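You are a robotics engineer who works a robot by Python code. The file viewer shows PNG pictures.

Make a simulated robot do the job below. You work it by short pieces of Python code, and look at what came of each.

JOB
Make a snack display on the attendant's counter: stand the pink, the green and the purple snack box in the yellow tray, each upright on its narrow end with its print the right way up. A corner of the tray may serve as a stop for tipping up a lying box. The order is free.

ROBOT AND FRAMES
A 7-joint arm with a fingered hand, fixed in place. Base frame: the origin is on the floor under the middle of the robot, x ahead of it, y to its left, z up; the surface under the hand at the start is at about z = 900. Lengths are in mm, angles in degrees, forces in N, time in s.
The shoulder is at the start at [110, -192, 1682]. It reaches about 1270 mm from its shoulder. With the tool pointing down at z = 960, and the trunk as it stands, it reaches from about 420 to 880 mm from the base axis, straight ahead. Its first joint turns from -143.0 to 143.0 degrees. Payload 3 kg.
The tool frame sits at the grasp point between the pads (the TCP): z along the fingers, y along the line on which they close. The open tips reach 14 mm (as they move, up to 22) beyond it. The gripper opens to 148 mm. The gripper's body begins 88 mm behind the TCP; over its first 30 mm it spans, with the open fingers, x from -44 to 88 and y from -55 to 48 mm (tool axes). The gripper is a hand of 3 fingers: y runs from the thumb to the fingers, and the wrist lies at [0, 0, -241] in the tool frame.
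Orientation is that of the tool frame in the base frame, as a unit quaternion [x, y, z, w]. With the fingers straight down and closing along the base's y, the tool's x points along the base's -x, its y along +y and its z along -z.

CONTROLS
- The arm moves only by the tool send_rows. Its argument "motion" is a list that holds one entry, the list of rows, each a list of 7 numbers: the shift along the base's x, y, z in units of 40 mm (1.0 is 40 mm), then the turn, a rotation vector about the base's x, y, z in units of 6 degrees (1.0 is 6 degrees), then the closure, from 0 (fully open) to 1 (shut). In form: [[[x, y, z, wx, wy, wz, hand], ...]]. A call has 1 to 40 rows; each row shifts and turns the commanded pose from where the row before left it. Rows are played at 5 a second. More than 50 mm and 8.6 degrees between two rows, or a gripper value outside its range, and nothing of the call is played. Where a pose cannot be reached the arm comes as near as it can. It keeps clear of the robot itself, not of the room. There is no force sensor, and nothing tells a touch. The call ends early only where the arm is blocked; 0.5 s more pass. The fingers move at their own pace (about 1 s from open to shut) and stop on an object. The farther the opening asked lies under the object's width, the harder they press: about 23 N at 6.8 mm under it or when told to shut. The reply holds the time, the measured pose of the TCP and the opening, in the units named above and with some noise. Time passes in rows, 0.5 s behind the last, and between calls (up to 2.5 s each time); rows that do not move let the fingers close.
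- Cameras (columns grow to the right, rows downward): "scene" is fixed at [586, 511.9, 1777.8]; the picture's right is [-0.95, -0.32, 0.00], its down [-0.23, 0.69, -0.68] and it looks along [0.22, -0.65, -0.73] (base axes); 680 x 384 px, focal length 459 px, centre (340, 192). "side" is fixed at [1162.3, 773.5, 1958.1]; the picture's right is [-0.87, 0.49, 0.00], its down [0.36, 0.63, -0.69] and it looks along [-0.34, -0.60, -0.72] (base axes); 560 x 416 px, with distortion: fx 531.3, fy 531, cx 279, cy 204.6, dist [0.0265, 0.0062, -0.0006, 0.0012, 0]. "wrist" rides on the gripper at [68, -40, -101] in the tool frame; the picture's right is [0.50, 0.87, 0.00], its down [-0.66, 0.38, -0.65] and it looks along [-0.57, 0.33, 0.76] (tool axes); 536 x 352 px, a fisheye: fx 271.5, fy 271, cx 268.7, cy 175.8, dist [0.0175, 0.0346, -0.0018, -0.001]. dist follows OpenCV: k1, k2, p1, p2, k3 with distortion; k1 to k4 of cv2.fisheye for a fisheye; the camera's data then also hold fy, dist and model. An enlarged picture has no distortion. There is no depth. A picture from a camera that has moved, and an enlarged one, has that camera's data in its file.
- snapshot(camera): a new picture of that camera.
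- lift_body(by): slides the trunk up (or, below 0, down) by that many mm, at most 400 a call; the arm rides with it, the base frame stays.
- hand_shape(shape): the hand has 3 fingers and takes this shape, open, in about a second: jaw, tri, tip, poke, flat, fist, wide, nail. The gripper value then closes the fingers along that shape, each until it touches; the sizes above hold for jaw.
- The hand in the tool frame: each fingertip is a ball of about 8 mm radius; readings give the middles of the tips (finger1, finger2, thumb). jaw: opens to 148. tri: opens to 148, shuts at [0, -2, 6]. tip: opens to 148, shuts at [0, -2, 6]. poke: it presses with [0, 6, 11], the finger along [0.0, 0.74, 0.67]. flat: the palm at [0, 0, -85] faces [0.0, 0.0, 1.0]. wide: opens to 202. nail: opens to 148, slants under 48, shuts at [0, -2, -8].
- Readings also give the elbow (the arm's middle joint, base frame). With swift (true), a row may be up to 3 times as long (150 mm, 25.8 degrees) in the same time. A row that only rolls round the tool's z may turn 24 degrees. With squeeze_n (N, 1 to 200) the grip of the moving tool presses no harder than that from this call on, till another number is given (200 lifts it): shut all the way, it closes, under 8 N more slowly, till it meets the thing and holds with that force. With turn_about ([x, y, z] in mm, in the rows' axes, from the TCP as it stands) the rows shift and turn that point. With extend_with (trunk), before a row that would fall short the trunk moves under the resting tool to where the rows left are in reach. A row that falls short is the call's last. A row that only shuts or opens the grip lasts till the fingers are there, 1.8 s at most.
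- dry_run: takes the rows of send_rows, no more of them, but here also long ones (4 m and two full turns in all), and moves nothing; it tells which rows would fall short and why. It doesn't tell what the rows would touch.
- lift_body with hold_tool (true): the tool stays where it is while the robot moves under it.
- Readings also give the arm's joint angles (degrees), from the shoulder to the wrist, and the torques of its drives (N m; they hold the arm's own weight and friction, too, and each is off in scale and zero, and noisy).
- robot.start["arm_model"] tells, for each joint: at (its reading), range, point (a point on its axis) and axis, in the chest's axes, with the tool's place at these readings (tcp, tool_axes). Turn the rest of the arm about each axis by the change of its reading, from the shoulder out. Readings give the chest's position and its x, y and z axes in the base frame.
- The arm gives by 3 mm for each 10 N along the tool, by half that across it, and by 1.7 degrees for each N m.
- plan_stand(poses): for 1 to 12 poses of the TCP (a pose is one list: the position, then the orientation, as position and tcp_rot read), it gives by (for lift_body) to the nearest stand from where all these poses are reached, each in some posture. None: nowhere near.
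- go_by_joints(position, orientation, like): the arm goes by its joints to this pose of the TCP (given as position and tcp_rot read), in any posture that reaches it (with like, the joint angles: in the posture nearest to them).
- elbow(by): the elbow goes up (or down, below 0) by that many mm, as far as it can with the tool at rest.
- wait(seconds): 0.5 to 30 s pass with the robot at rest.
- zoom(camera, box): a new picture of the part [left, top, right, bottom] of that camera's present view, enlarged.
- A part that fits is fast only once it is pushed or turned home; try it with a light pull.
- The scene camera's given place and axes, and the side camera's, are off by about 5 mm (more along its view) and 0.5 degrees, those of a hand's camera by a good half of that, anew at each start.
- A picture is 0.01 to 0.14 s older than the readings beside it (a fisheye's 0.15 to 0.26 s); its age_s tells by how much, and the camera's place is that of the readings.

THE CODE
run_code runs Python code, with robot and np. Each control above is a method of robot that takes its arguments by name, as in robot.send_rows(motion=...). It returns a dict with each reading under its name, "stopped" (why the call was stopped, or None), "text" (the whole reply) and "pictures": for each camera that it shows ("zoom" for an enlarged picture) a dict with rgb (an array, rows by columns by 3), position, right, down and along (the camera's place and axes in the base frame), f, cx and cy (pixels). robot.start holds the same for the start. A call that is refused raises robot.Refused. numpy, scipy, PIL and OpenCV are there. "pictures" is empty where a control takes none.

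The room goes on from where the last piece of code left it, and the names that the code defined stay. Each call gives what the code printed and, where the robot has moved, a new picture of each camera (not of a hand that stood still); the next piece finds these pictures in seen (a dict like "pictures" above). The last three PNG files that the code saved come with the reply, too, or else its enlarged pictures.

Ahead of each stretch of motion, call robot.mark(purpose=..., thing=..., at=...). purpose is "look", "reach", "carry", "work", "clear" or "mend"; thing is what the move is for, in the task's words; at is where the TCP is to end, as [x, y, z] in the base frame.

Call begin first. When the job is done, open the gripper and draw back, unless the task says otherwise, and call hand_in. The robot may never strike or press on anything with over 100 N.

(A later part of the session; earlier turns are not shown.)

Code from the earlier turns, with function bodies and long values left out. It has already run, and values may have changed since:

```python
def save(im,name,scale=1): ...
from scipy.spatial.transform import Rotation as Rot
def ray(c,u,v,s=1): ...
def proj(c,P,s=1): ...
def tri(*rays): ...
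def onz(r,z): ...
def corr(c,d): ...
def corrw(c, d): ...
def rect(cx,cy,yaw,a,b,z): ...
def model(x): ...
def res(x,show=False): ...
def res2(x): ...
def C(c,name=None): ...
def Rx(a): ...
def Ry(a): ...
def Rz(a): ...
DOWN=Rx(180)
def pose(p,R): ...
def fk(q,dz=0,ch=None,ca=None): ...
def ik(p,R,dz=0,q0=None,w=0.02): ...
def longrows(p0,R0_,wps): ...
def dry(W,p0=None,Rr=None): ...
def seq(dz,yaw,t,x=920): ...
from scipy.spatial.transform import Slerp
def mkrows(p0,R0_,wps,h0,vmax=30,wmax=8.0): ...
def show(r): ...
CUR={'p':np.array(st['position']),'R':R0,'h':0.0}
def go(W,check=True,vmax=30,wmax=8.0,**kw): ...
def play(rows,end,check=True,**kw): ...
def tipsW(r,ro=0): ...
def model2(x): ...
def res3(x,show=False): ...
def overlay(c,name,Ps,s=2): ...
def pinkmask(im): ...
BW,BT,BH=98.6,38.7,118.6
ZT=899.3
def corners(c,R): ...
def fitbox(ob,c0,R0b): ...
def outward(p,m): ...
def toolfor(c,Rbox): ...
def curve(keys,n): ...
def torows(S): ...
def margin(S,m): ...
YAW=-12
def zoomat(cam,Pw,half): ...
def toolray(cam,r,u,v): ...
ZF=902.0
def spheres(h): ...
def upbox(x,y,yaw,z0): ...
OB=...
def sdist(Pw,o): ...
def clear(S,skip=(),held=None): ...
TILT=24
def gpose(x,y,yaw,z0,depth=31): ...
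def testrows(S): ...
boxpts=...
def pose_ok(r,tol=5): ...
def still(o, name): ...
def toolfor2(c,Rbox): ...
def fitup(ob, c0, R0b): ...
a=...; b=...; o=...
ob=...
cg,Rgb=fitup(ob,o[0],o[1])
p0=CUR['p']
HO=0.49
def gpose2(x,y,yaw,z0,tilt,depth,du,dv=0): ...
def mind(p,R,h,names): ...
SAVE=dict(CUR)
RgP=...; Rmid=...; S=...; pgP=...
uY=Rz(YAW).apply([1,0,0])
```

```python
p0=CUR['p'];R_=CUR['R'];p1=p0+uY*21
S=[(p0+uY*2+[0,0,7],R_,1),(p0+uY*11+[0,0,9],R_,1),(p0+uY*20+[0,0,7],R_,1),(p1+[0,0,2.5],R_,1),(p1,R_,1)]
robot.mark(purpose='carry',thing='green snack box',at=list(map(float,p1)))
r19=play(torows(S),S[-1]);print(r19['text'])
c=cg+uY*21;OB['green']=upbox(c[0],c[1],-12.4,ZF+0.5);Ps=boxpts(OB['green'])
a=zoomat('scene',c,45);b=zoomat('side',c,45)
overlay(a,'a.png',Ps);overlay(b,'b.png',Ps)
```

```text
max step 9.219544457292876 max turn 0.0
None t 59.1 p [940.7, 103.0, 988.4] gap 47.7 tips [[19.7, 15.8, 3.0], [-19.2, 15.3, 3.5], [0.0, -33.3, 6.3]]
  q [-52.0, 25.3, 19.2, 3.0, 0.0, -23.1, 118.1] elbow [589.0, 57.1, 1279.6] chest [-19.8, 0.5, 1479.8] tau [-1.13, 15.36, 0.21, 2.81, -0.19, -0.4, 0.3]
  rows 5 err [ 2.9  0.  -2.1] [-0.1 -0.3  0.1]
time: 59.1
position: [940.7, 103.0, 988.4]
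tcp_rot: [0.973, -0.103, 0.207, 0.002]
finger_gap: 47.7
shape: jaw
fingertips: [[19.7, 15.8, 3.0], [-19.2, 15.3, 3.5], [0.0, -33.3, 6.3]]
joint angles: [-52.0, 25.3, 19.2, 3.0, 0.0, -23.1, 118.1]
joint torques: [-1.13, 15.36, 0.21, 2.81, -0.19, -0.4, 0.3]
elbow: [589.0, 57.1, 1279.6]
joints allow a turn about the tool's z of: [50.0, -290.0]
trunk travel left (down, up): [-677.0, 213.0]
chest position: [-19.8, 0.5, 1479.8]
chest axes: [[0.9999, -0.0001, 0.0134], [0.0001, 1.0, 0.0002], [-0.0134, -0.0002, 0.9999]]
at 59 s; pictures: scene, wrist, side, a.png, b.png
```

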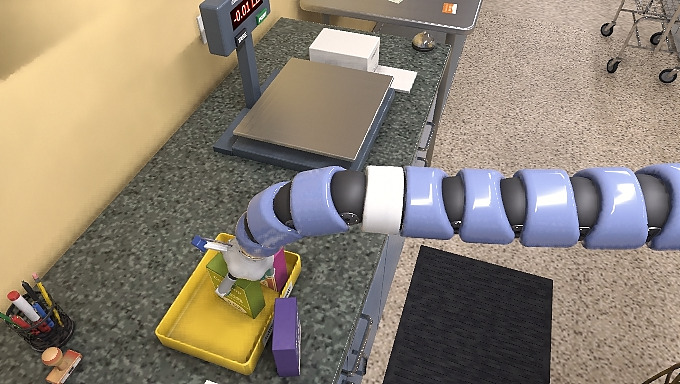

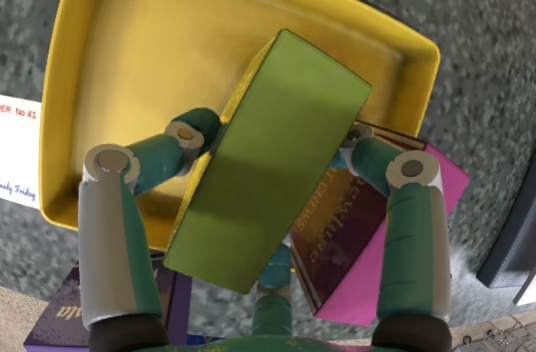

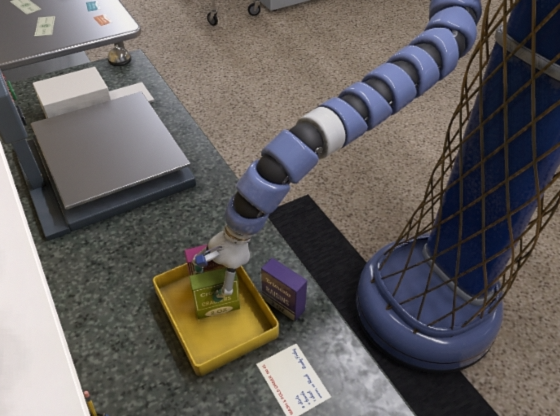

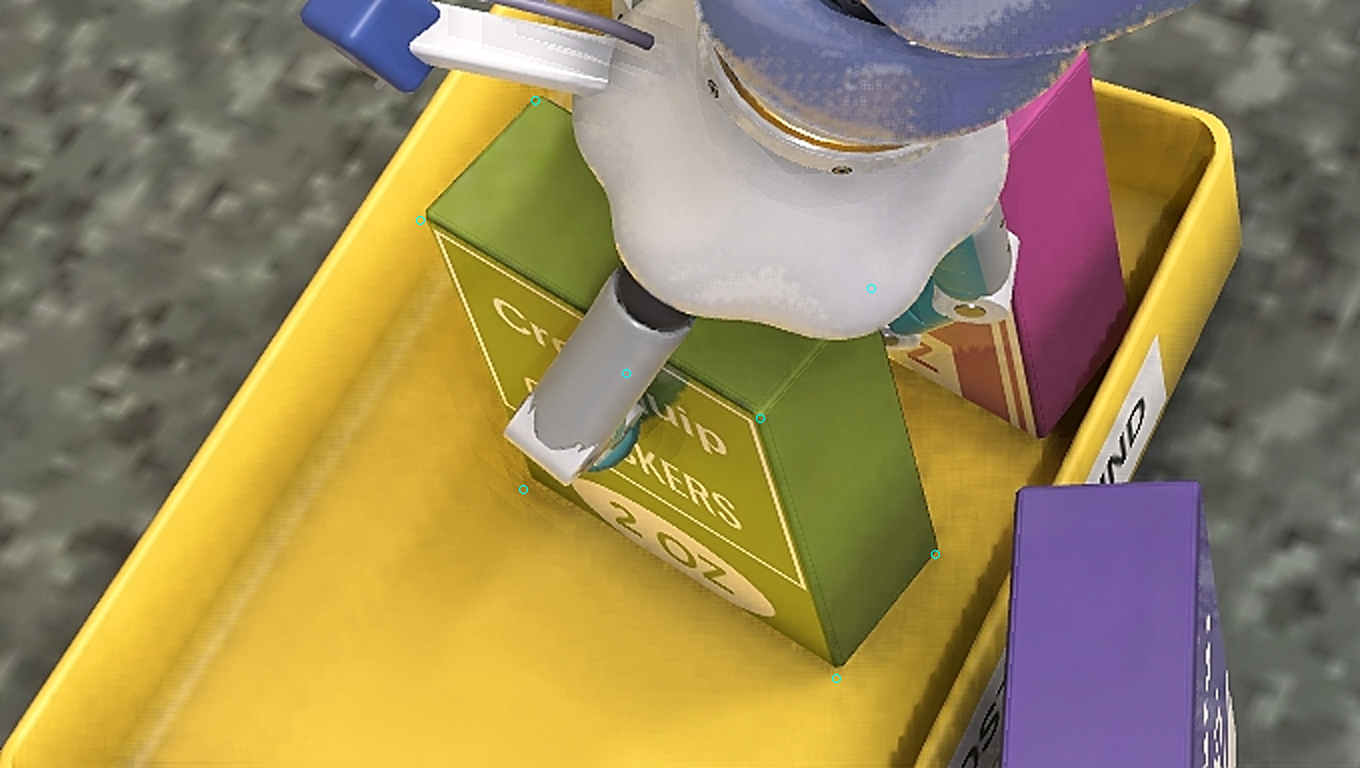

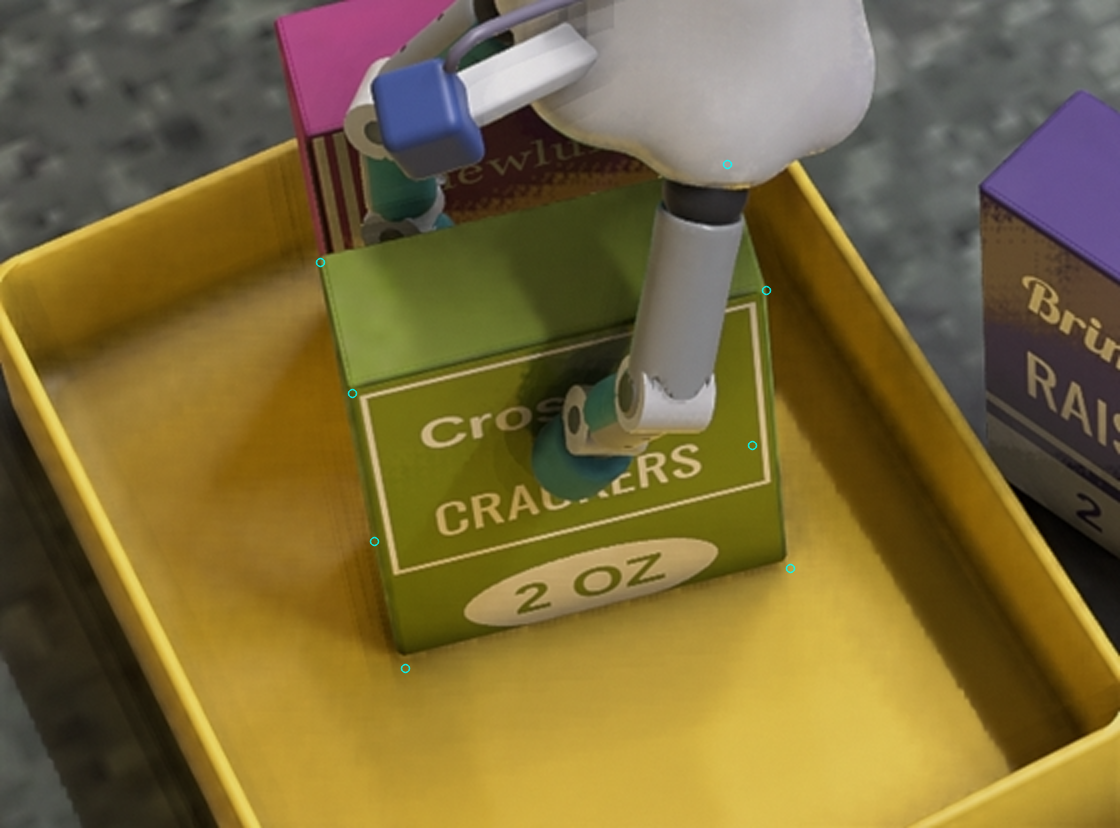

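```python
OB['green']=upbox(944.0,112.0,-12.4,ZF+0.5)
tilt=28;HO=0.49
pgP,RgP=gpose2(805.4,177.5,111.35,ZT,tilt,28,6,-1)
def Rmid(t): return Rz(YAW+(111.35-YAW)*t)*Ry(-(TILT+(tilt-TILT)*t))*DOWN
SAVE=dict(CUR);CUR.update(h=HO);p0=CUR['p']
offP=np.array([-2.0,0,2.5])
S=curve([(2,p0+[0,0,36],CUR['R'],HO),(4,p0+[-6,1,78],Rmid(0.02),HO),(8,[885,135,1082],Rmid(.28),0.46),(14,[830,174,1078],Rmid(.67),0.41),(19,pgP+offP+[0,0,74],RgP,0.38)],19)
clear(S);rows=torows(S);t=testrows(S);print(t);CUR.update(SAVE)
if t=='ok':
    robot.mark(purpose='clear',thing='green snack box',at=list(map(float,S[3][0])))
    r20=play([[0,0,0,0,0,0,HO]],(CUR['p'],CUR['R'],HO))
    if r20['finger_gap']>68:
        robot.mark(purpose='reach',thing='purple snack box',at=list(map(float,pgP)))
        r21=play(rows,S[-1])
        if r21:
            print(r21['text'])
            Ps=boxpts(OB['green'])+boxpts(OB['pink'])+boxpts(OB['purple'])+list(tipsW(r21,1.4))
            a=zoomat('scene',[870,140,990],65);b=zoomat('side',[870,140,990],65);W21=robot.snapshot(camera='wrist')['pictures']['wrist']
            overlay(a,'a.png',Ps);overlay(b,'b.png',Ps);overlay(W21,'c.png',Ps,2.5)
```

```text
1 [ 937.8  103.  1007.7] 0.49 [('green', 3, 'f20'), ('pink', 8, 'f22'), ('wallF', 39, 'f20')]
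2 [ 937.8  103.  1026.5] 0.49 [('green', 3, 'f20'), ('pink', 8, 'f22'), ('purple', 47, 'f24')]
3 [ 936.   103.2 1050.7] 0.49 [('green', 4, 'f20'), ('pink', 10, 'f22'), ('purple', 55, 'f24')]
4 [ 931.8  104.  1068.5] 0.49 [('green', 10, 'f20'), ('pink', 17, 'f20'), ('purple', 63, 'f22')]
5 [ 923.9  108.  1074.1] 0.49 [('green', 22, 'f20'), ('pink', 25, 'f20'), ('purple', 69, 'f20')]
6 [ 911.4  116.3 1078.4] 0.48 [('green', 27, 'f20'), ('pink', 29, 'f20'), ('purple', 63, 'f20')]
7 [ 897.3  126.3 1081.1] 0.47 [('green', 31, 'f20'), ('pink', 33, 'f20'), ('purple', 56, 'f20')]
8 [ 885.  135. 1082.] 0.46 [('green', 36, 'f20'), ('pink', 39, 'f20'), ('purple', 50, 'f20')]
9 [ 874.5  142.4 1081.9] 0.45 [('green', 40, 'f20'), ('pink', 44, 'f20'), ('purple', 46, 'f20')]
10 [ 863.9  150.1 1081.4] 0.44 [('purple', 41, 'f20'), ('green', 43, 'f20'), ('pink', 48, 'f20')]
11 [ 853.7  157.6 1080.8] 0.43 [('purple', 36, 'f20'), ('green', 46, 'f20'), ('pink', 53, 'f20')]
12 [ 844.4  164.4 1080. ] 0.43 [('purple', 32, 'f20'), ('green', 49, 'f20'), ('pink', 58, 'f20')]
13 [ 836.3  170.  1079. ] 0.42 [('purple', 28, 'f20'), ('green', 51, 'f20'), ('pink', 63, 'f20')]
14 [ 830.  174. 1078.] 0.41 [('purple', 26, 'f20'), ('green', 52, 'f20'), ('pink', 67, 'f20')]
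15 [ 824.9  176.9 1076.6] 0.4 [('purple', 23, 'f20'), ('green', 51, 'f20'), ('pink', 68, 'f22')]
16 [ 820.2  179.6 1074.6] 0.4 [('purple', 21, 'f20'), ('green', 50, 'f20'), ('pink', 68, 'f22')]
17 [ 816.2  181.9 1072.2] 0.39 [('purple', 19, 'f20'), ('green', 48, 'f20'), ('pink', 70, 'f22')]
18 [ 813.1  183.4 1069.4] 0.39 [('purple', 17, 'f20'), ('green', 46, 'f20'), ('pink', 70, 'f24')]
19 [ 811.1  183.9 1066.4] 0.38 [('purple', 16, 'f20'), ('green', 43, 'f22'), ('pink', 71, 'f24')]
max step 24.3358362189873 max turn 8.145197894485017
ok
None t 61.1 p [937.9, 103.9, 988.0] gap 75.3 tips [[39.0, 23.1, 5.7], [-39.0, 22.7, 6.3], [-0.5, -45.8, 6.2]]
  q [-52.2, 25.2, 19.3, 3.0, 0.2, -23.1, 118.1] elbow [588.2, 56.7, 1281.6] chest [-19.7, 0.6, 1479.8] tau [-0.58, 17.0, 1.1, 5.76, -0.39, 0.26, 0.26]
  rows 1 err [ 0.1  0.9 -2.5] [-0.1 -0.3  0.2]
None t 65.8 p [809.7, 183.2, 1059.9] gap 90.9 tips [[45.9, 26.5, 6.1], [-45.8, 27.1, 5.6], [-0.1, -53.0, 6.1]]
  q [-30.8, 23.8, 11.3, 9.4, 37.6, -37.6, 1.6] elbow [632.1, -35.5, 1283.2] chest [-19.5, 0.1, 1479.8] tau [-1.02, 18.11, 0.32, 7.28, 1.32, -0.47, 0.29]
  rows 19 err [-1.4 -0.7 -6.5] [-0.1 -0.1  0.3]
time: 65.8
position: [809.7, 183.2, 1059.9]
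tcp_rot: [0.545, 0.803, 0.136, -0.199]
finger_gap: 90.9
shape: jaw
fingertips: [[45.9, 26.5, 6.1], [-45.8, 27.1, 5.6], [-0.1, -53.0, 6.1]]
joint angles: [-30.8, 23.8, 11.3, 9.4, 37.6, -37.6, 1.6]
joint torques: [-1.02, 18.11, 0.32, 7.28, 1.32, -0.47, 0.29]
elbow: [632.1, -35.5, 1283.2]
joints allow a turn about the tool's z of: [190.0, -180.0]
trunk travel left (down, up): [-677.0, 213.0]
chest position: [-19.5, 0.1, 1479.8]
chest axes: [[0.9999, 0.0, 0.0132], [0.0, 1.0, 0.0005], [-0.0132, -0.0005, 0.9999]]
at 66 s; pictures: scene, wrist, side, a.png, b.png, c.png
```

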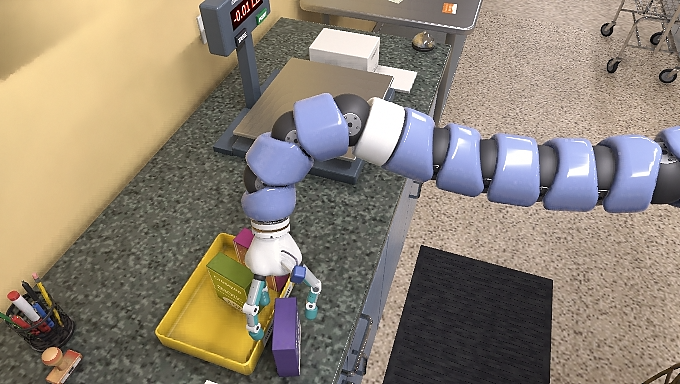

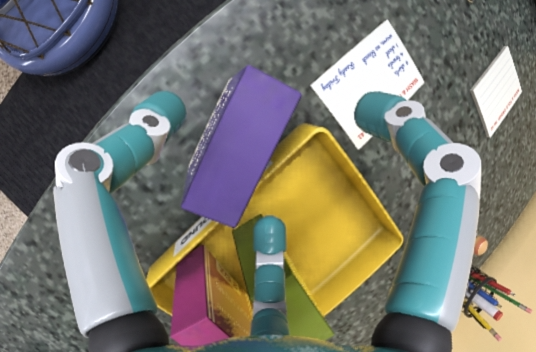

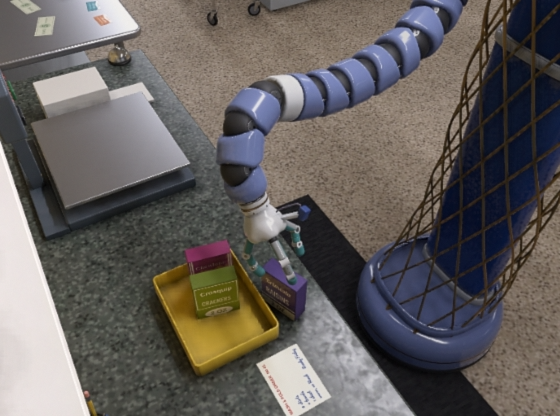

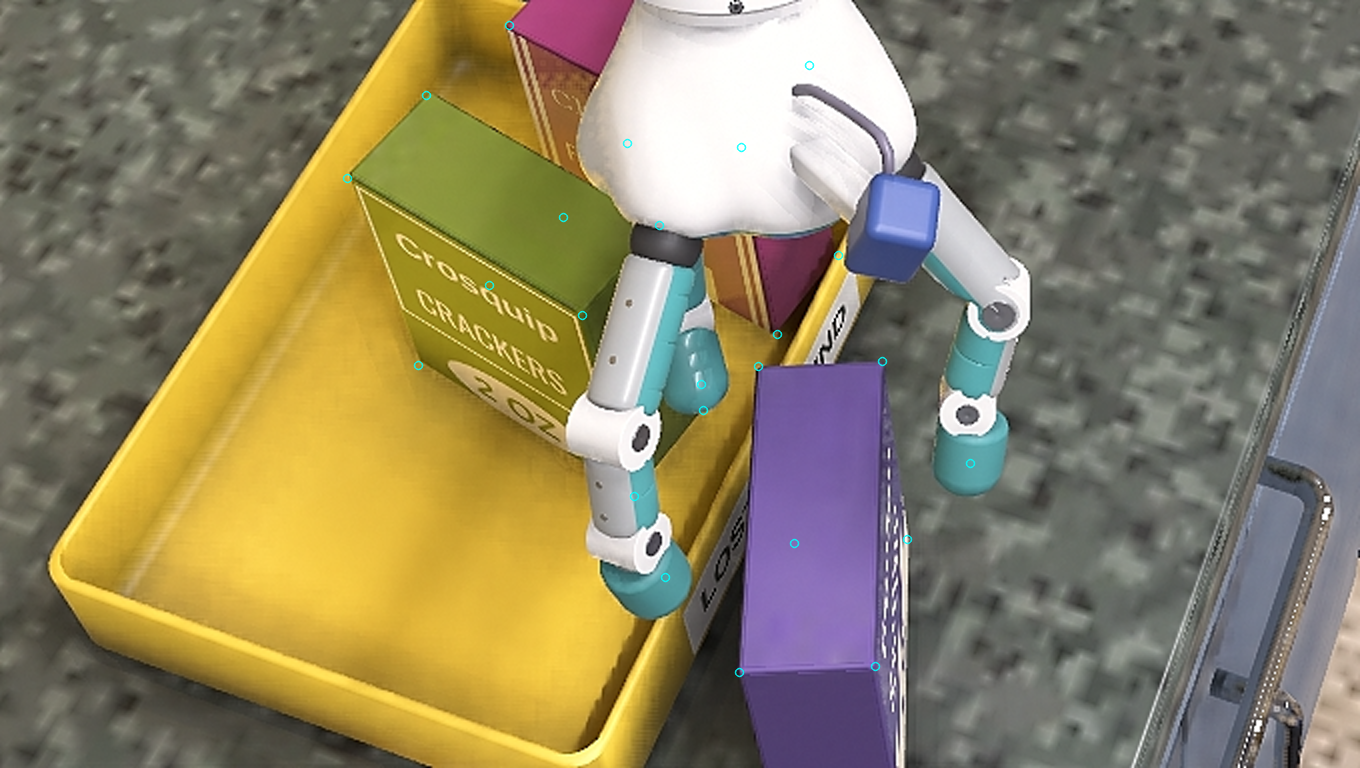

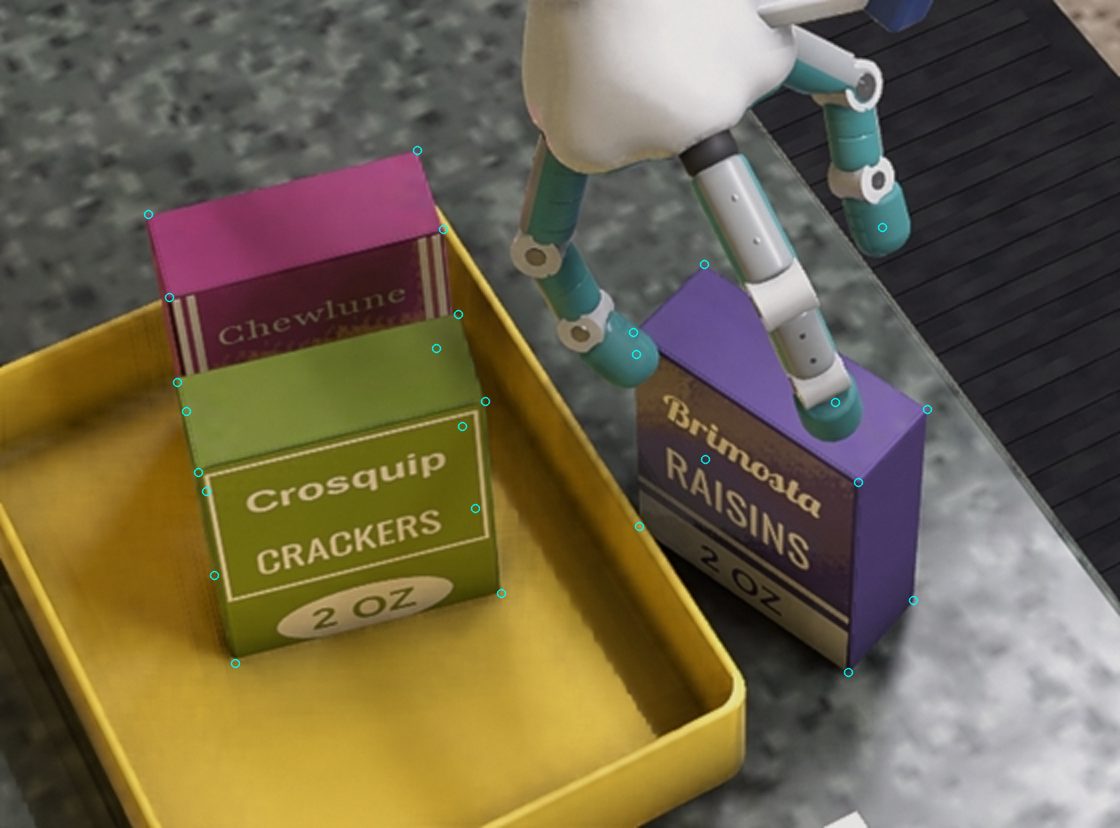

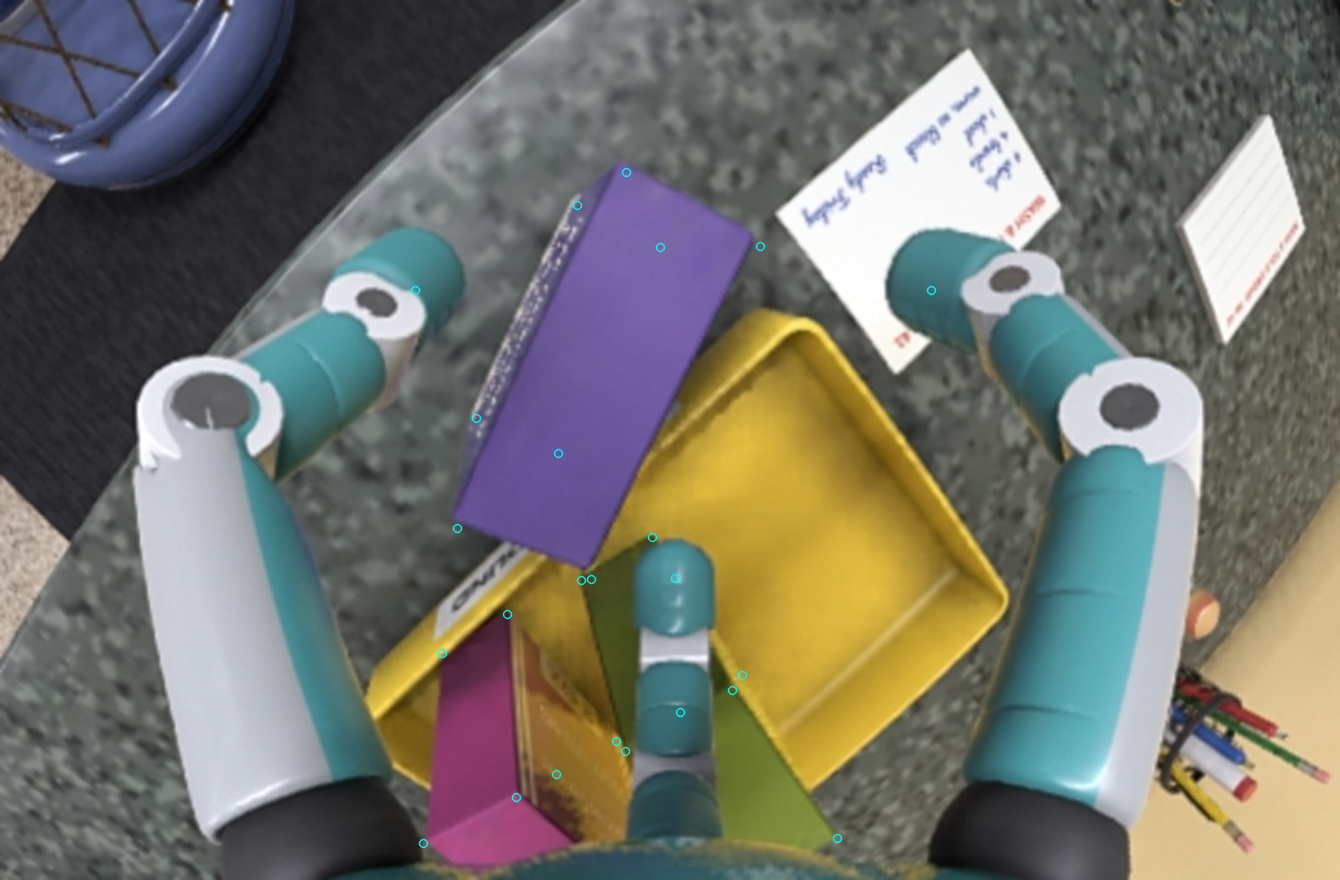

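```python
robot.mark(purpose='reach',thing='purple snack box',at=list(map(float,pgP)))
r22=robot.lift_body(by=-69);show(r22);CUR['p']=CUR['p']+[0,0,-69]
W22=robot.snapshot(camera='wrist')['pictures']['wrist']
im=W22['rgb'].astype(int);g=(im[...,2]>im[...,1]+30)&(im[...,0]>im[...,1]+8)
top=OB['purple'][0]+[0,0,BH/2]
uv=proj(C(W22),np.array([top+OB['purple'][1].apply([x,y,0]) for x in(-38,0,38) for y in(-13,13)])).round().astype(int)
hit=[bool(g[v,u]) for u,v in uv if 0<=u<536 and 0<=v<352];print(hit)
if r22['stopped'] is None and sum(hit)>=5 and np.linalg.norm(np.array(r22['position'])-pgP)<6:
    r23=play([[0,0,0,0,0,0,1.0]],(CUR['p'],CUR['R'],1.0),squeeze_n=12)
Ps=boxpts(OB['purple'])+boxpts(OB['green'])
a=zoomat('scene',[830,170,980],50);b=zoomat('side',[830,170,980],50);W23=robot.snapshot(camera='wrist')['pictures']['wrist']
overlay(a,'a.png',Ps);overlay(b,'b.png',Ps);overlay(W23,'c.png',Ps,2.5)
```

```text
None t 67.1 p [810.4, 183.5, 993.2] gap 90.9 tips [[45.9, 26.5, 6.1], [-45.8, 27.1, 5.6], [-0.1, -53.0, 6.1]]
  q [-32.7, 23.9, 12.6, 9.2, 38.3, -37.6, 1.2] elbow [635.5, -31.6, 1216.2] chest [-17.7, 0.2, 1408.4] tau [-0.94, 19.04, 0.34, 4.74, 1.27, -0.16, 0.26]
[True, True, True, True, True, True]
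None t 70.1 p [812.4, 183.5, 993.7] gap 48.9 tips [[20.1, 15.6, 3.8], [-22.1, 15.9, 3.4], [0.8, -33.8, 6.3]]
  q [-32.6, 24.1, 12.5, 8.9, 37.8, -37.5, 0.8] elbow [634.6, -33.0, 1220.4] chest [-17.8, 0.2, 1408.6] tau [-0.54, 19.55, 0.32, 8.5, 1.55, -0.31, 0.27]
  rows 1 err [ 1.3 -0.4 -3.7] [-0.2 -0.2  0.2]
at 70 s; pictures: scene, wrist, side, a.png, b.png, c.png
```

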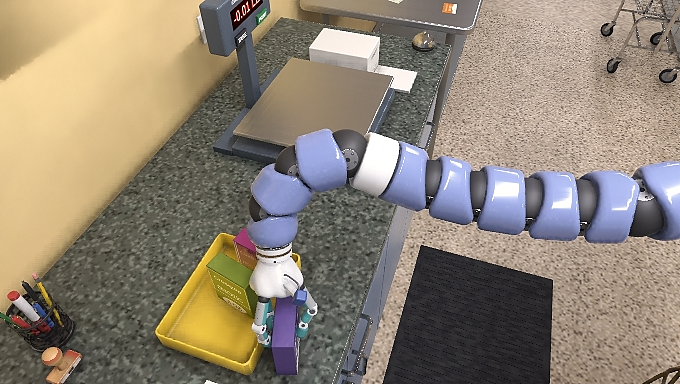

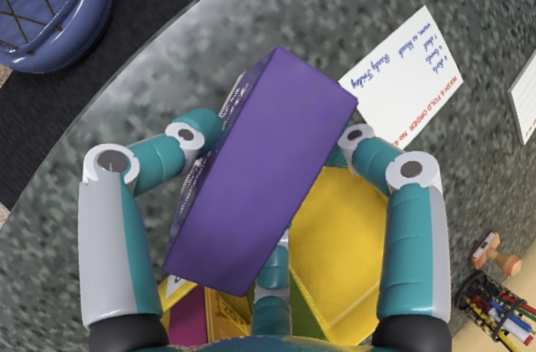

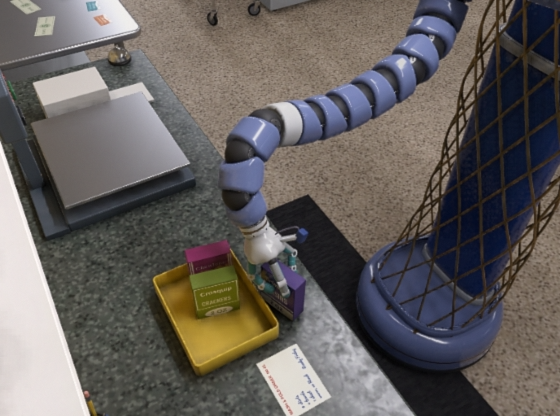

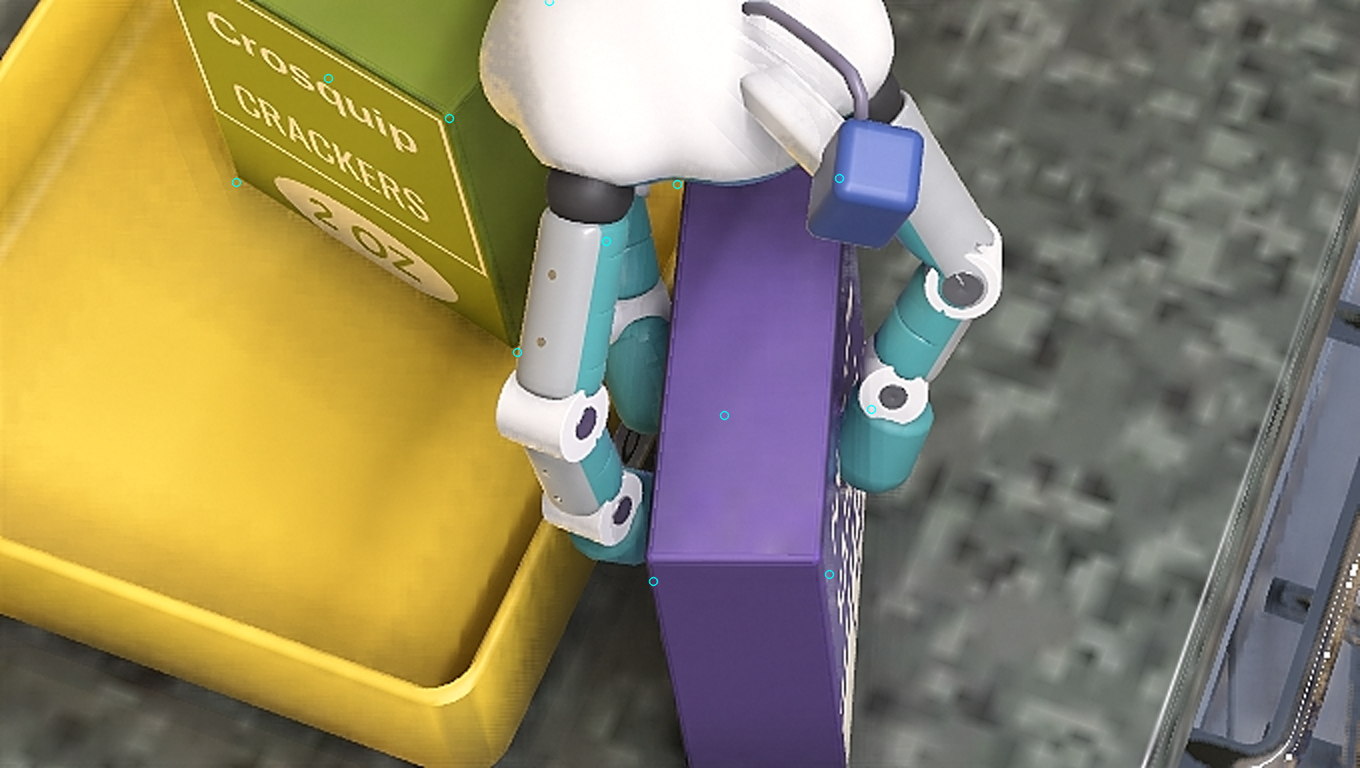

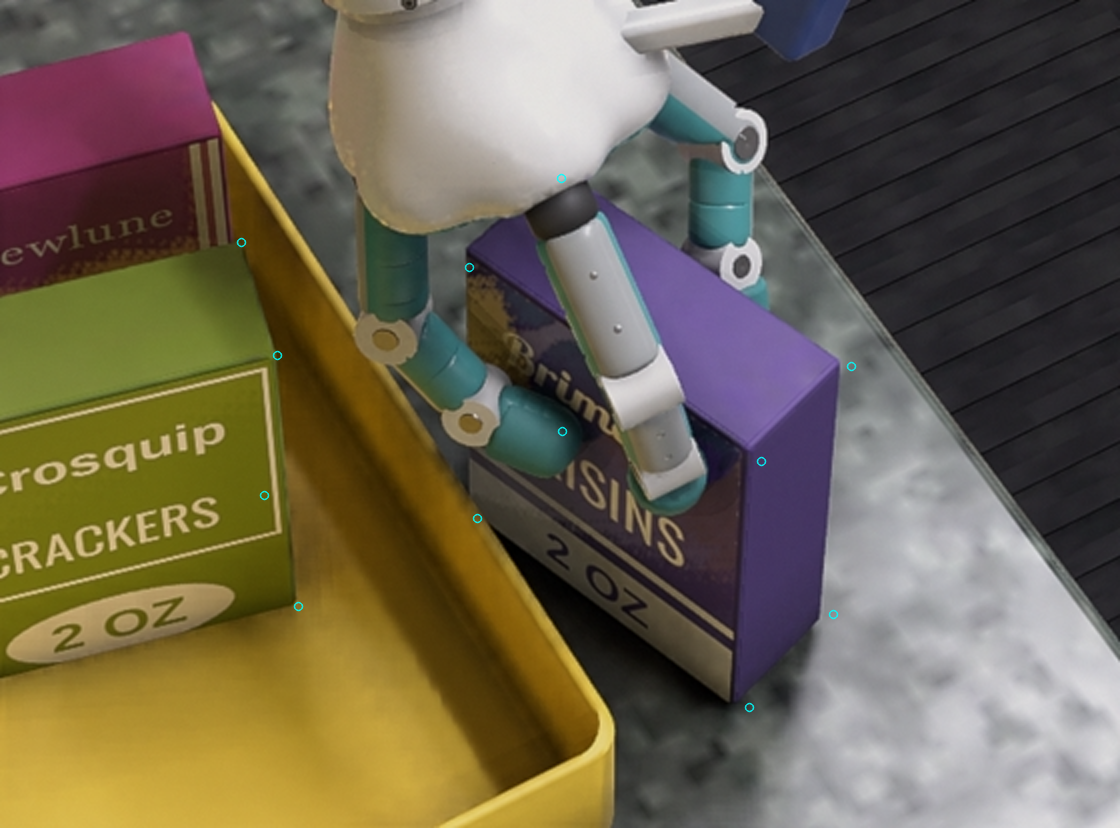

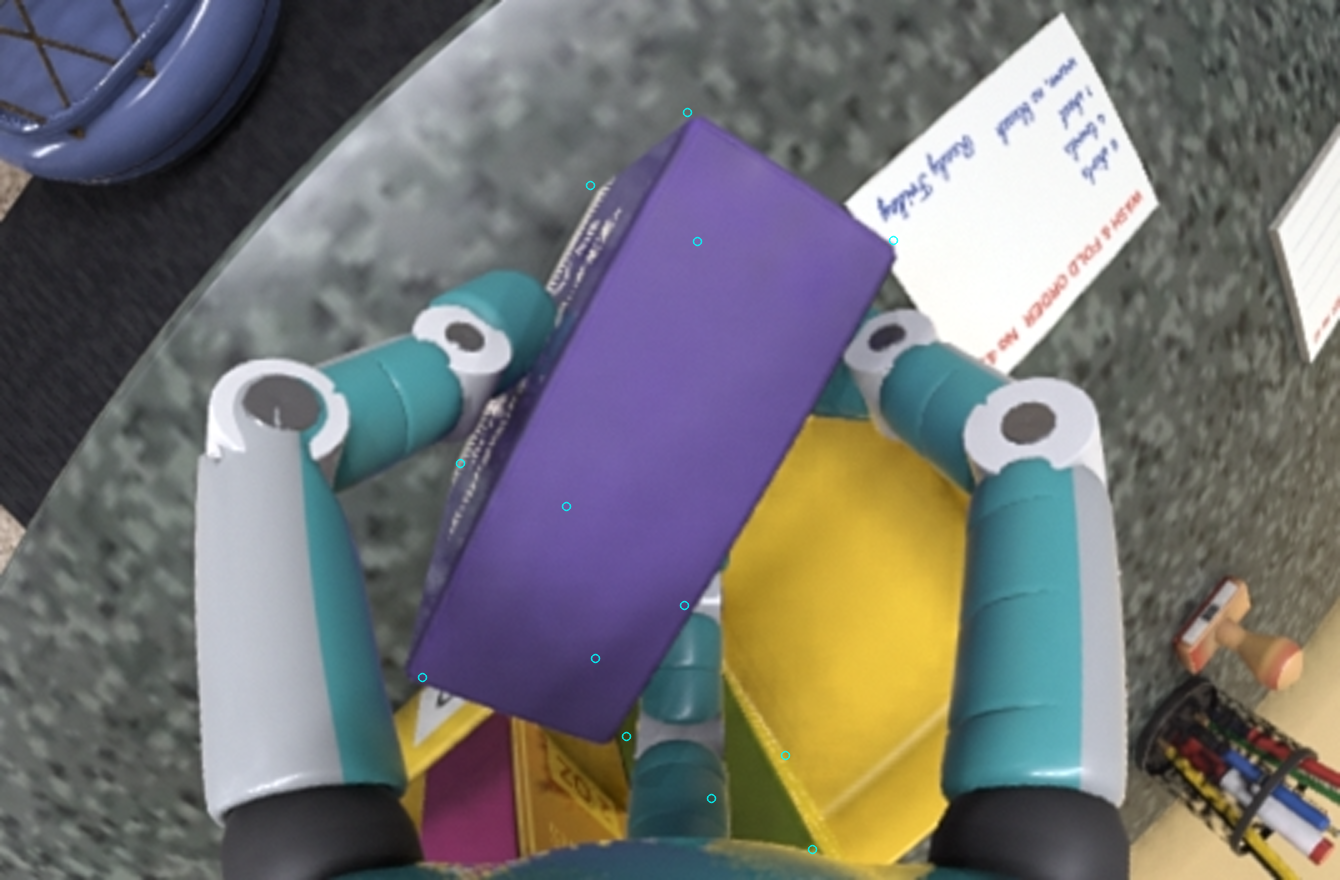

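```python
Rt=Rot.from_quat(r23['tcp_rot']);pt=np.array(r23['position'])
hp=Rt.inv().apply(np.array([807.5,176.3,ZT+BH/2+0.5])-pt);hR=Rt.inv()*Rz(110.3)
PC=np.array([922.5,200,ZF+BH/2])
pq,Rq=toolfor2(PC,Rz(YAW));print(pq)
p0=CUR['p'];Rs=CUR['R'];rv=(Rq*Rs.inv()).as_rotvec();print(np.degrees(rv))
def Rm(t): return Rot.from_rotvec(rv*t)*Rs
S=curve([(2,p0+[-2,1,32],Rs,1),(4,p0+[-1,5,66],Rm(.03),1),(9,[835,200,1074],Rm(.35),1),(15,[890,196,1072],Rm(.74),1),(19,pq+[-2,0,68],Rm(1),1),(20,pq+[0,0,58],Rq,1)],20)
clear(S,skip=('purple',),held=(hp,hR));rows=torows(S)
t0=testrows(S);t1=testrows([(outward(p,38*min(1,i/4)),R,h) for i,(p,R,h) in enumerate(S+[(pq+[0,0,25],Rq,1),(pq,Rq,1)])]);print(t0,t1)
if t0=='ok' and t1=='ok':
    robot.mark(purpose='carry',thing='purple snack box',at=list(map(float,pq)))
    r24=play(rows,S[-1]);print(r24['text'])
    Rt=Rot.from_quat(r24['tcp_rot']);pt=np.array(r24['position'])
    o=(pt+Rt.apply(hp),Rt*hR,OB['green'][2]);Ps=boxpts(o)
    a=zoomat('scene',o[0],50);b=zoomat('side',o[0],50);W24=robot.snapshot(camera='wrist')['pictures']['wrist']
    overlay(a,'a.png',Ps);overlay(b,'b.png',Ps);overlay(W24,'c.png',Ps,2.5)
```

```text
[926.  192.  995.9]
[  -0.3    0.  -122.1]
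1 [ 809.7  184.2 1013.2] 1.0 [('wallF', 13, 'box'), ('green', 20, 'f24'), ('wallL', 50, 'box')]
2 [ 809.1  184.9 1029.4] 1.0 [('wallF', 15, 'box'), ('green', 24, 'f24'), ('wallL', 51, 'box')]
3 [ 809.4  186.6 1049.5] 1.0 [('wallF', 15, 'box'), ('green', 34, 'f24'), ('wallL', 50, 'box')]
4 [ 810.1  188.9 1063.4] 1.0 [('wallF', 21, 'box'), ('green', 48, 'f24'), ('wallL', 50, 'box')]
5 [ 812.2  191.4 1067.2] 1.0 [('wallF', 30, 'box'), ('wallL', 46, 'box'), ('green', 57, 'f22')]
6 [ 816.4  194.3 1070.2] 1.0 [('wallF', 35, 'box'), ('wallL', 40, 'box'), ('green', 61, 'f22')]
7 [ 822.   197.1 1072.3] 1.0 [('wallF', 35, 'box'), ('wallL', 35, 'box'), ('green', 63, 'f22')]
8 [ 828.4  199.2 1073.6] 1.0 [('wallF', 33, 'box'), ('wallL', 33, 'box'), ('green', 63, 'f20')]
9 [ 835.  200. 1074.] 1.0 [('wallF', 33, 'box'), ('wallL', 33, 'box'), ('green', 61, 'f20')]
10 [ 842.3  199.8 1073.9] 1.0 [('wallF', 33, 'box'), ('wallL', 33, 'box'), ('green', 59, 'f20')]
11 [ 851.   199.3 1073.7] 1.0 [('wallF', 33, 'box'), ('wallL', 33, 'box'), ('green', 55, 'f20')]
12 [ 860.7  198.6 1073.5] 1.0 [('wallF', 32, 'box'), ('wallL', 32, 'box'), ('green', 51, 'f20')]
13 [ 870.8  197.8 1073.1] 1.0 [('wallF', 32, 'box'), ('wallL', 32, 'box'), ('green', 46, 'f20')]
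14 [ 880.7  196.9 1072.6] 1.0 [('wallF', 32, 'box'), ('wallL', 32, 'box'), ('green', 43, 'f20')]
15 [ 890.  196. 1072.] 1.0 [('wallF', 31, 'box'), ('wallL', 32, 'box'), ('green', 40, 'f20')]
16 [ 899.7  194.9 1071.1] 1.0 [('wallF', 30, 'box'), ('wallL', 33, 'box'), ('green', 37, 'f20')]
17 [ 909.9  193.6 1069.6] 1.0 [('wallF', 28, 'box'), ('wallL', 34, 'box'), ('green', 35, 'f20')]
18 [ 918.7  192.5 1067.2] 1.0 [('wallF', 27, 'box'), ('green', 33, 'f20'), ('wallL', 34, 'box')]
19 [ 924.   192.  1063.9] 1.0 [('wallF', 25, 'box'), ('wallL', 28, 'box'), ('green', 33, 'f20')]
20 [ 926.   192.  1053.9] 1.0 [('wallF', 18, 'box'), ('wallL', 20, 'box'), ('green', 29, 'f20')]
max step 20.13311839820109 max turn 7.937087673202571
ok ok
None t 75.4 p [928.6, 192.7, 1052.1] gap 49.5 tips [[19.6, 14.7, 4.0], [-23.4, 12.8, 3.2], [0.2, -35.4, 5.6]]
  q [-58.2, 28.8, 18.5, 3.2, -12.4, -25.6, 122.3] elbow [564.8, 131.6, 1298.0] chest [-18.7, 0.6, 1409.2] tau [-1.08, 19.98, -0.29, 7.1, -0.52, 0.84, 0.35]
  rows 20 err [ 2.6  0.7 -1.8] [ 0.2 -0.3  0.4]
time: 75.4
position: [928.6, 192.7, 1052.1]
tcp_rot: [0.966, -0.088, 0.241, 0.021]
finger_gap: 49.5
shape: jaw
fingertips: [[19.6, 14.7, 4.0], [-23.4, 12.8, 3.2], [0.2, -35.4, 5.6]]
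joint angles: [-58.2, 28.8, 18.5, 3.2, -12.4, -25.6, 122.3]
joint torques: [-1.08, 19.98, -0.29, 7.1, -0.52, 0.84, 0.35]
elbow: [564.8, 131.6, 1298.0]
joints allow a turn about the tool's z of: [50.0, -320.0]
trunk travel left (down, up): [-608.0, 282.0]
chest position: [-18.7, 0.6, 1409.2]
chest axes: [[0.9999, -0.0001, 0.0134], [0.0001, 1.0, -0.0001], [-0.0134, 0.0001, 0.9999]]
at 75 s; pictures: scene, wrist, side, a.png, b.png, c.png
```

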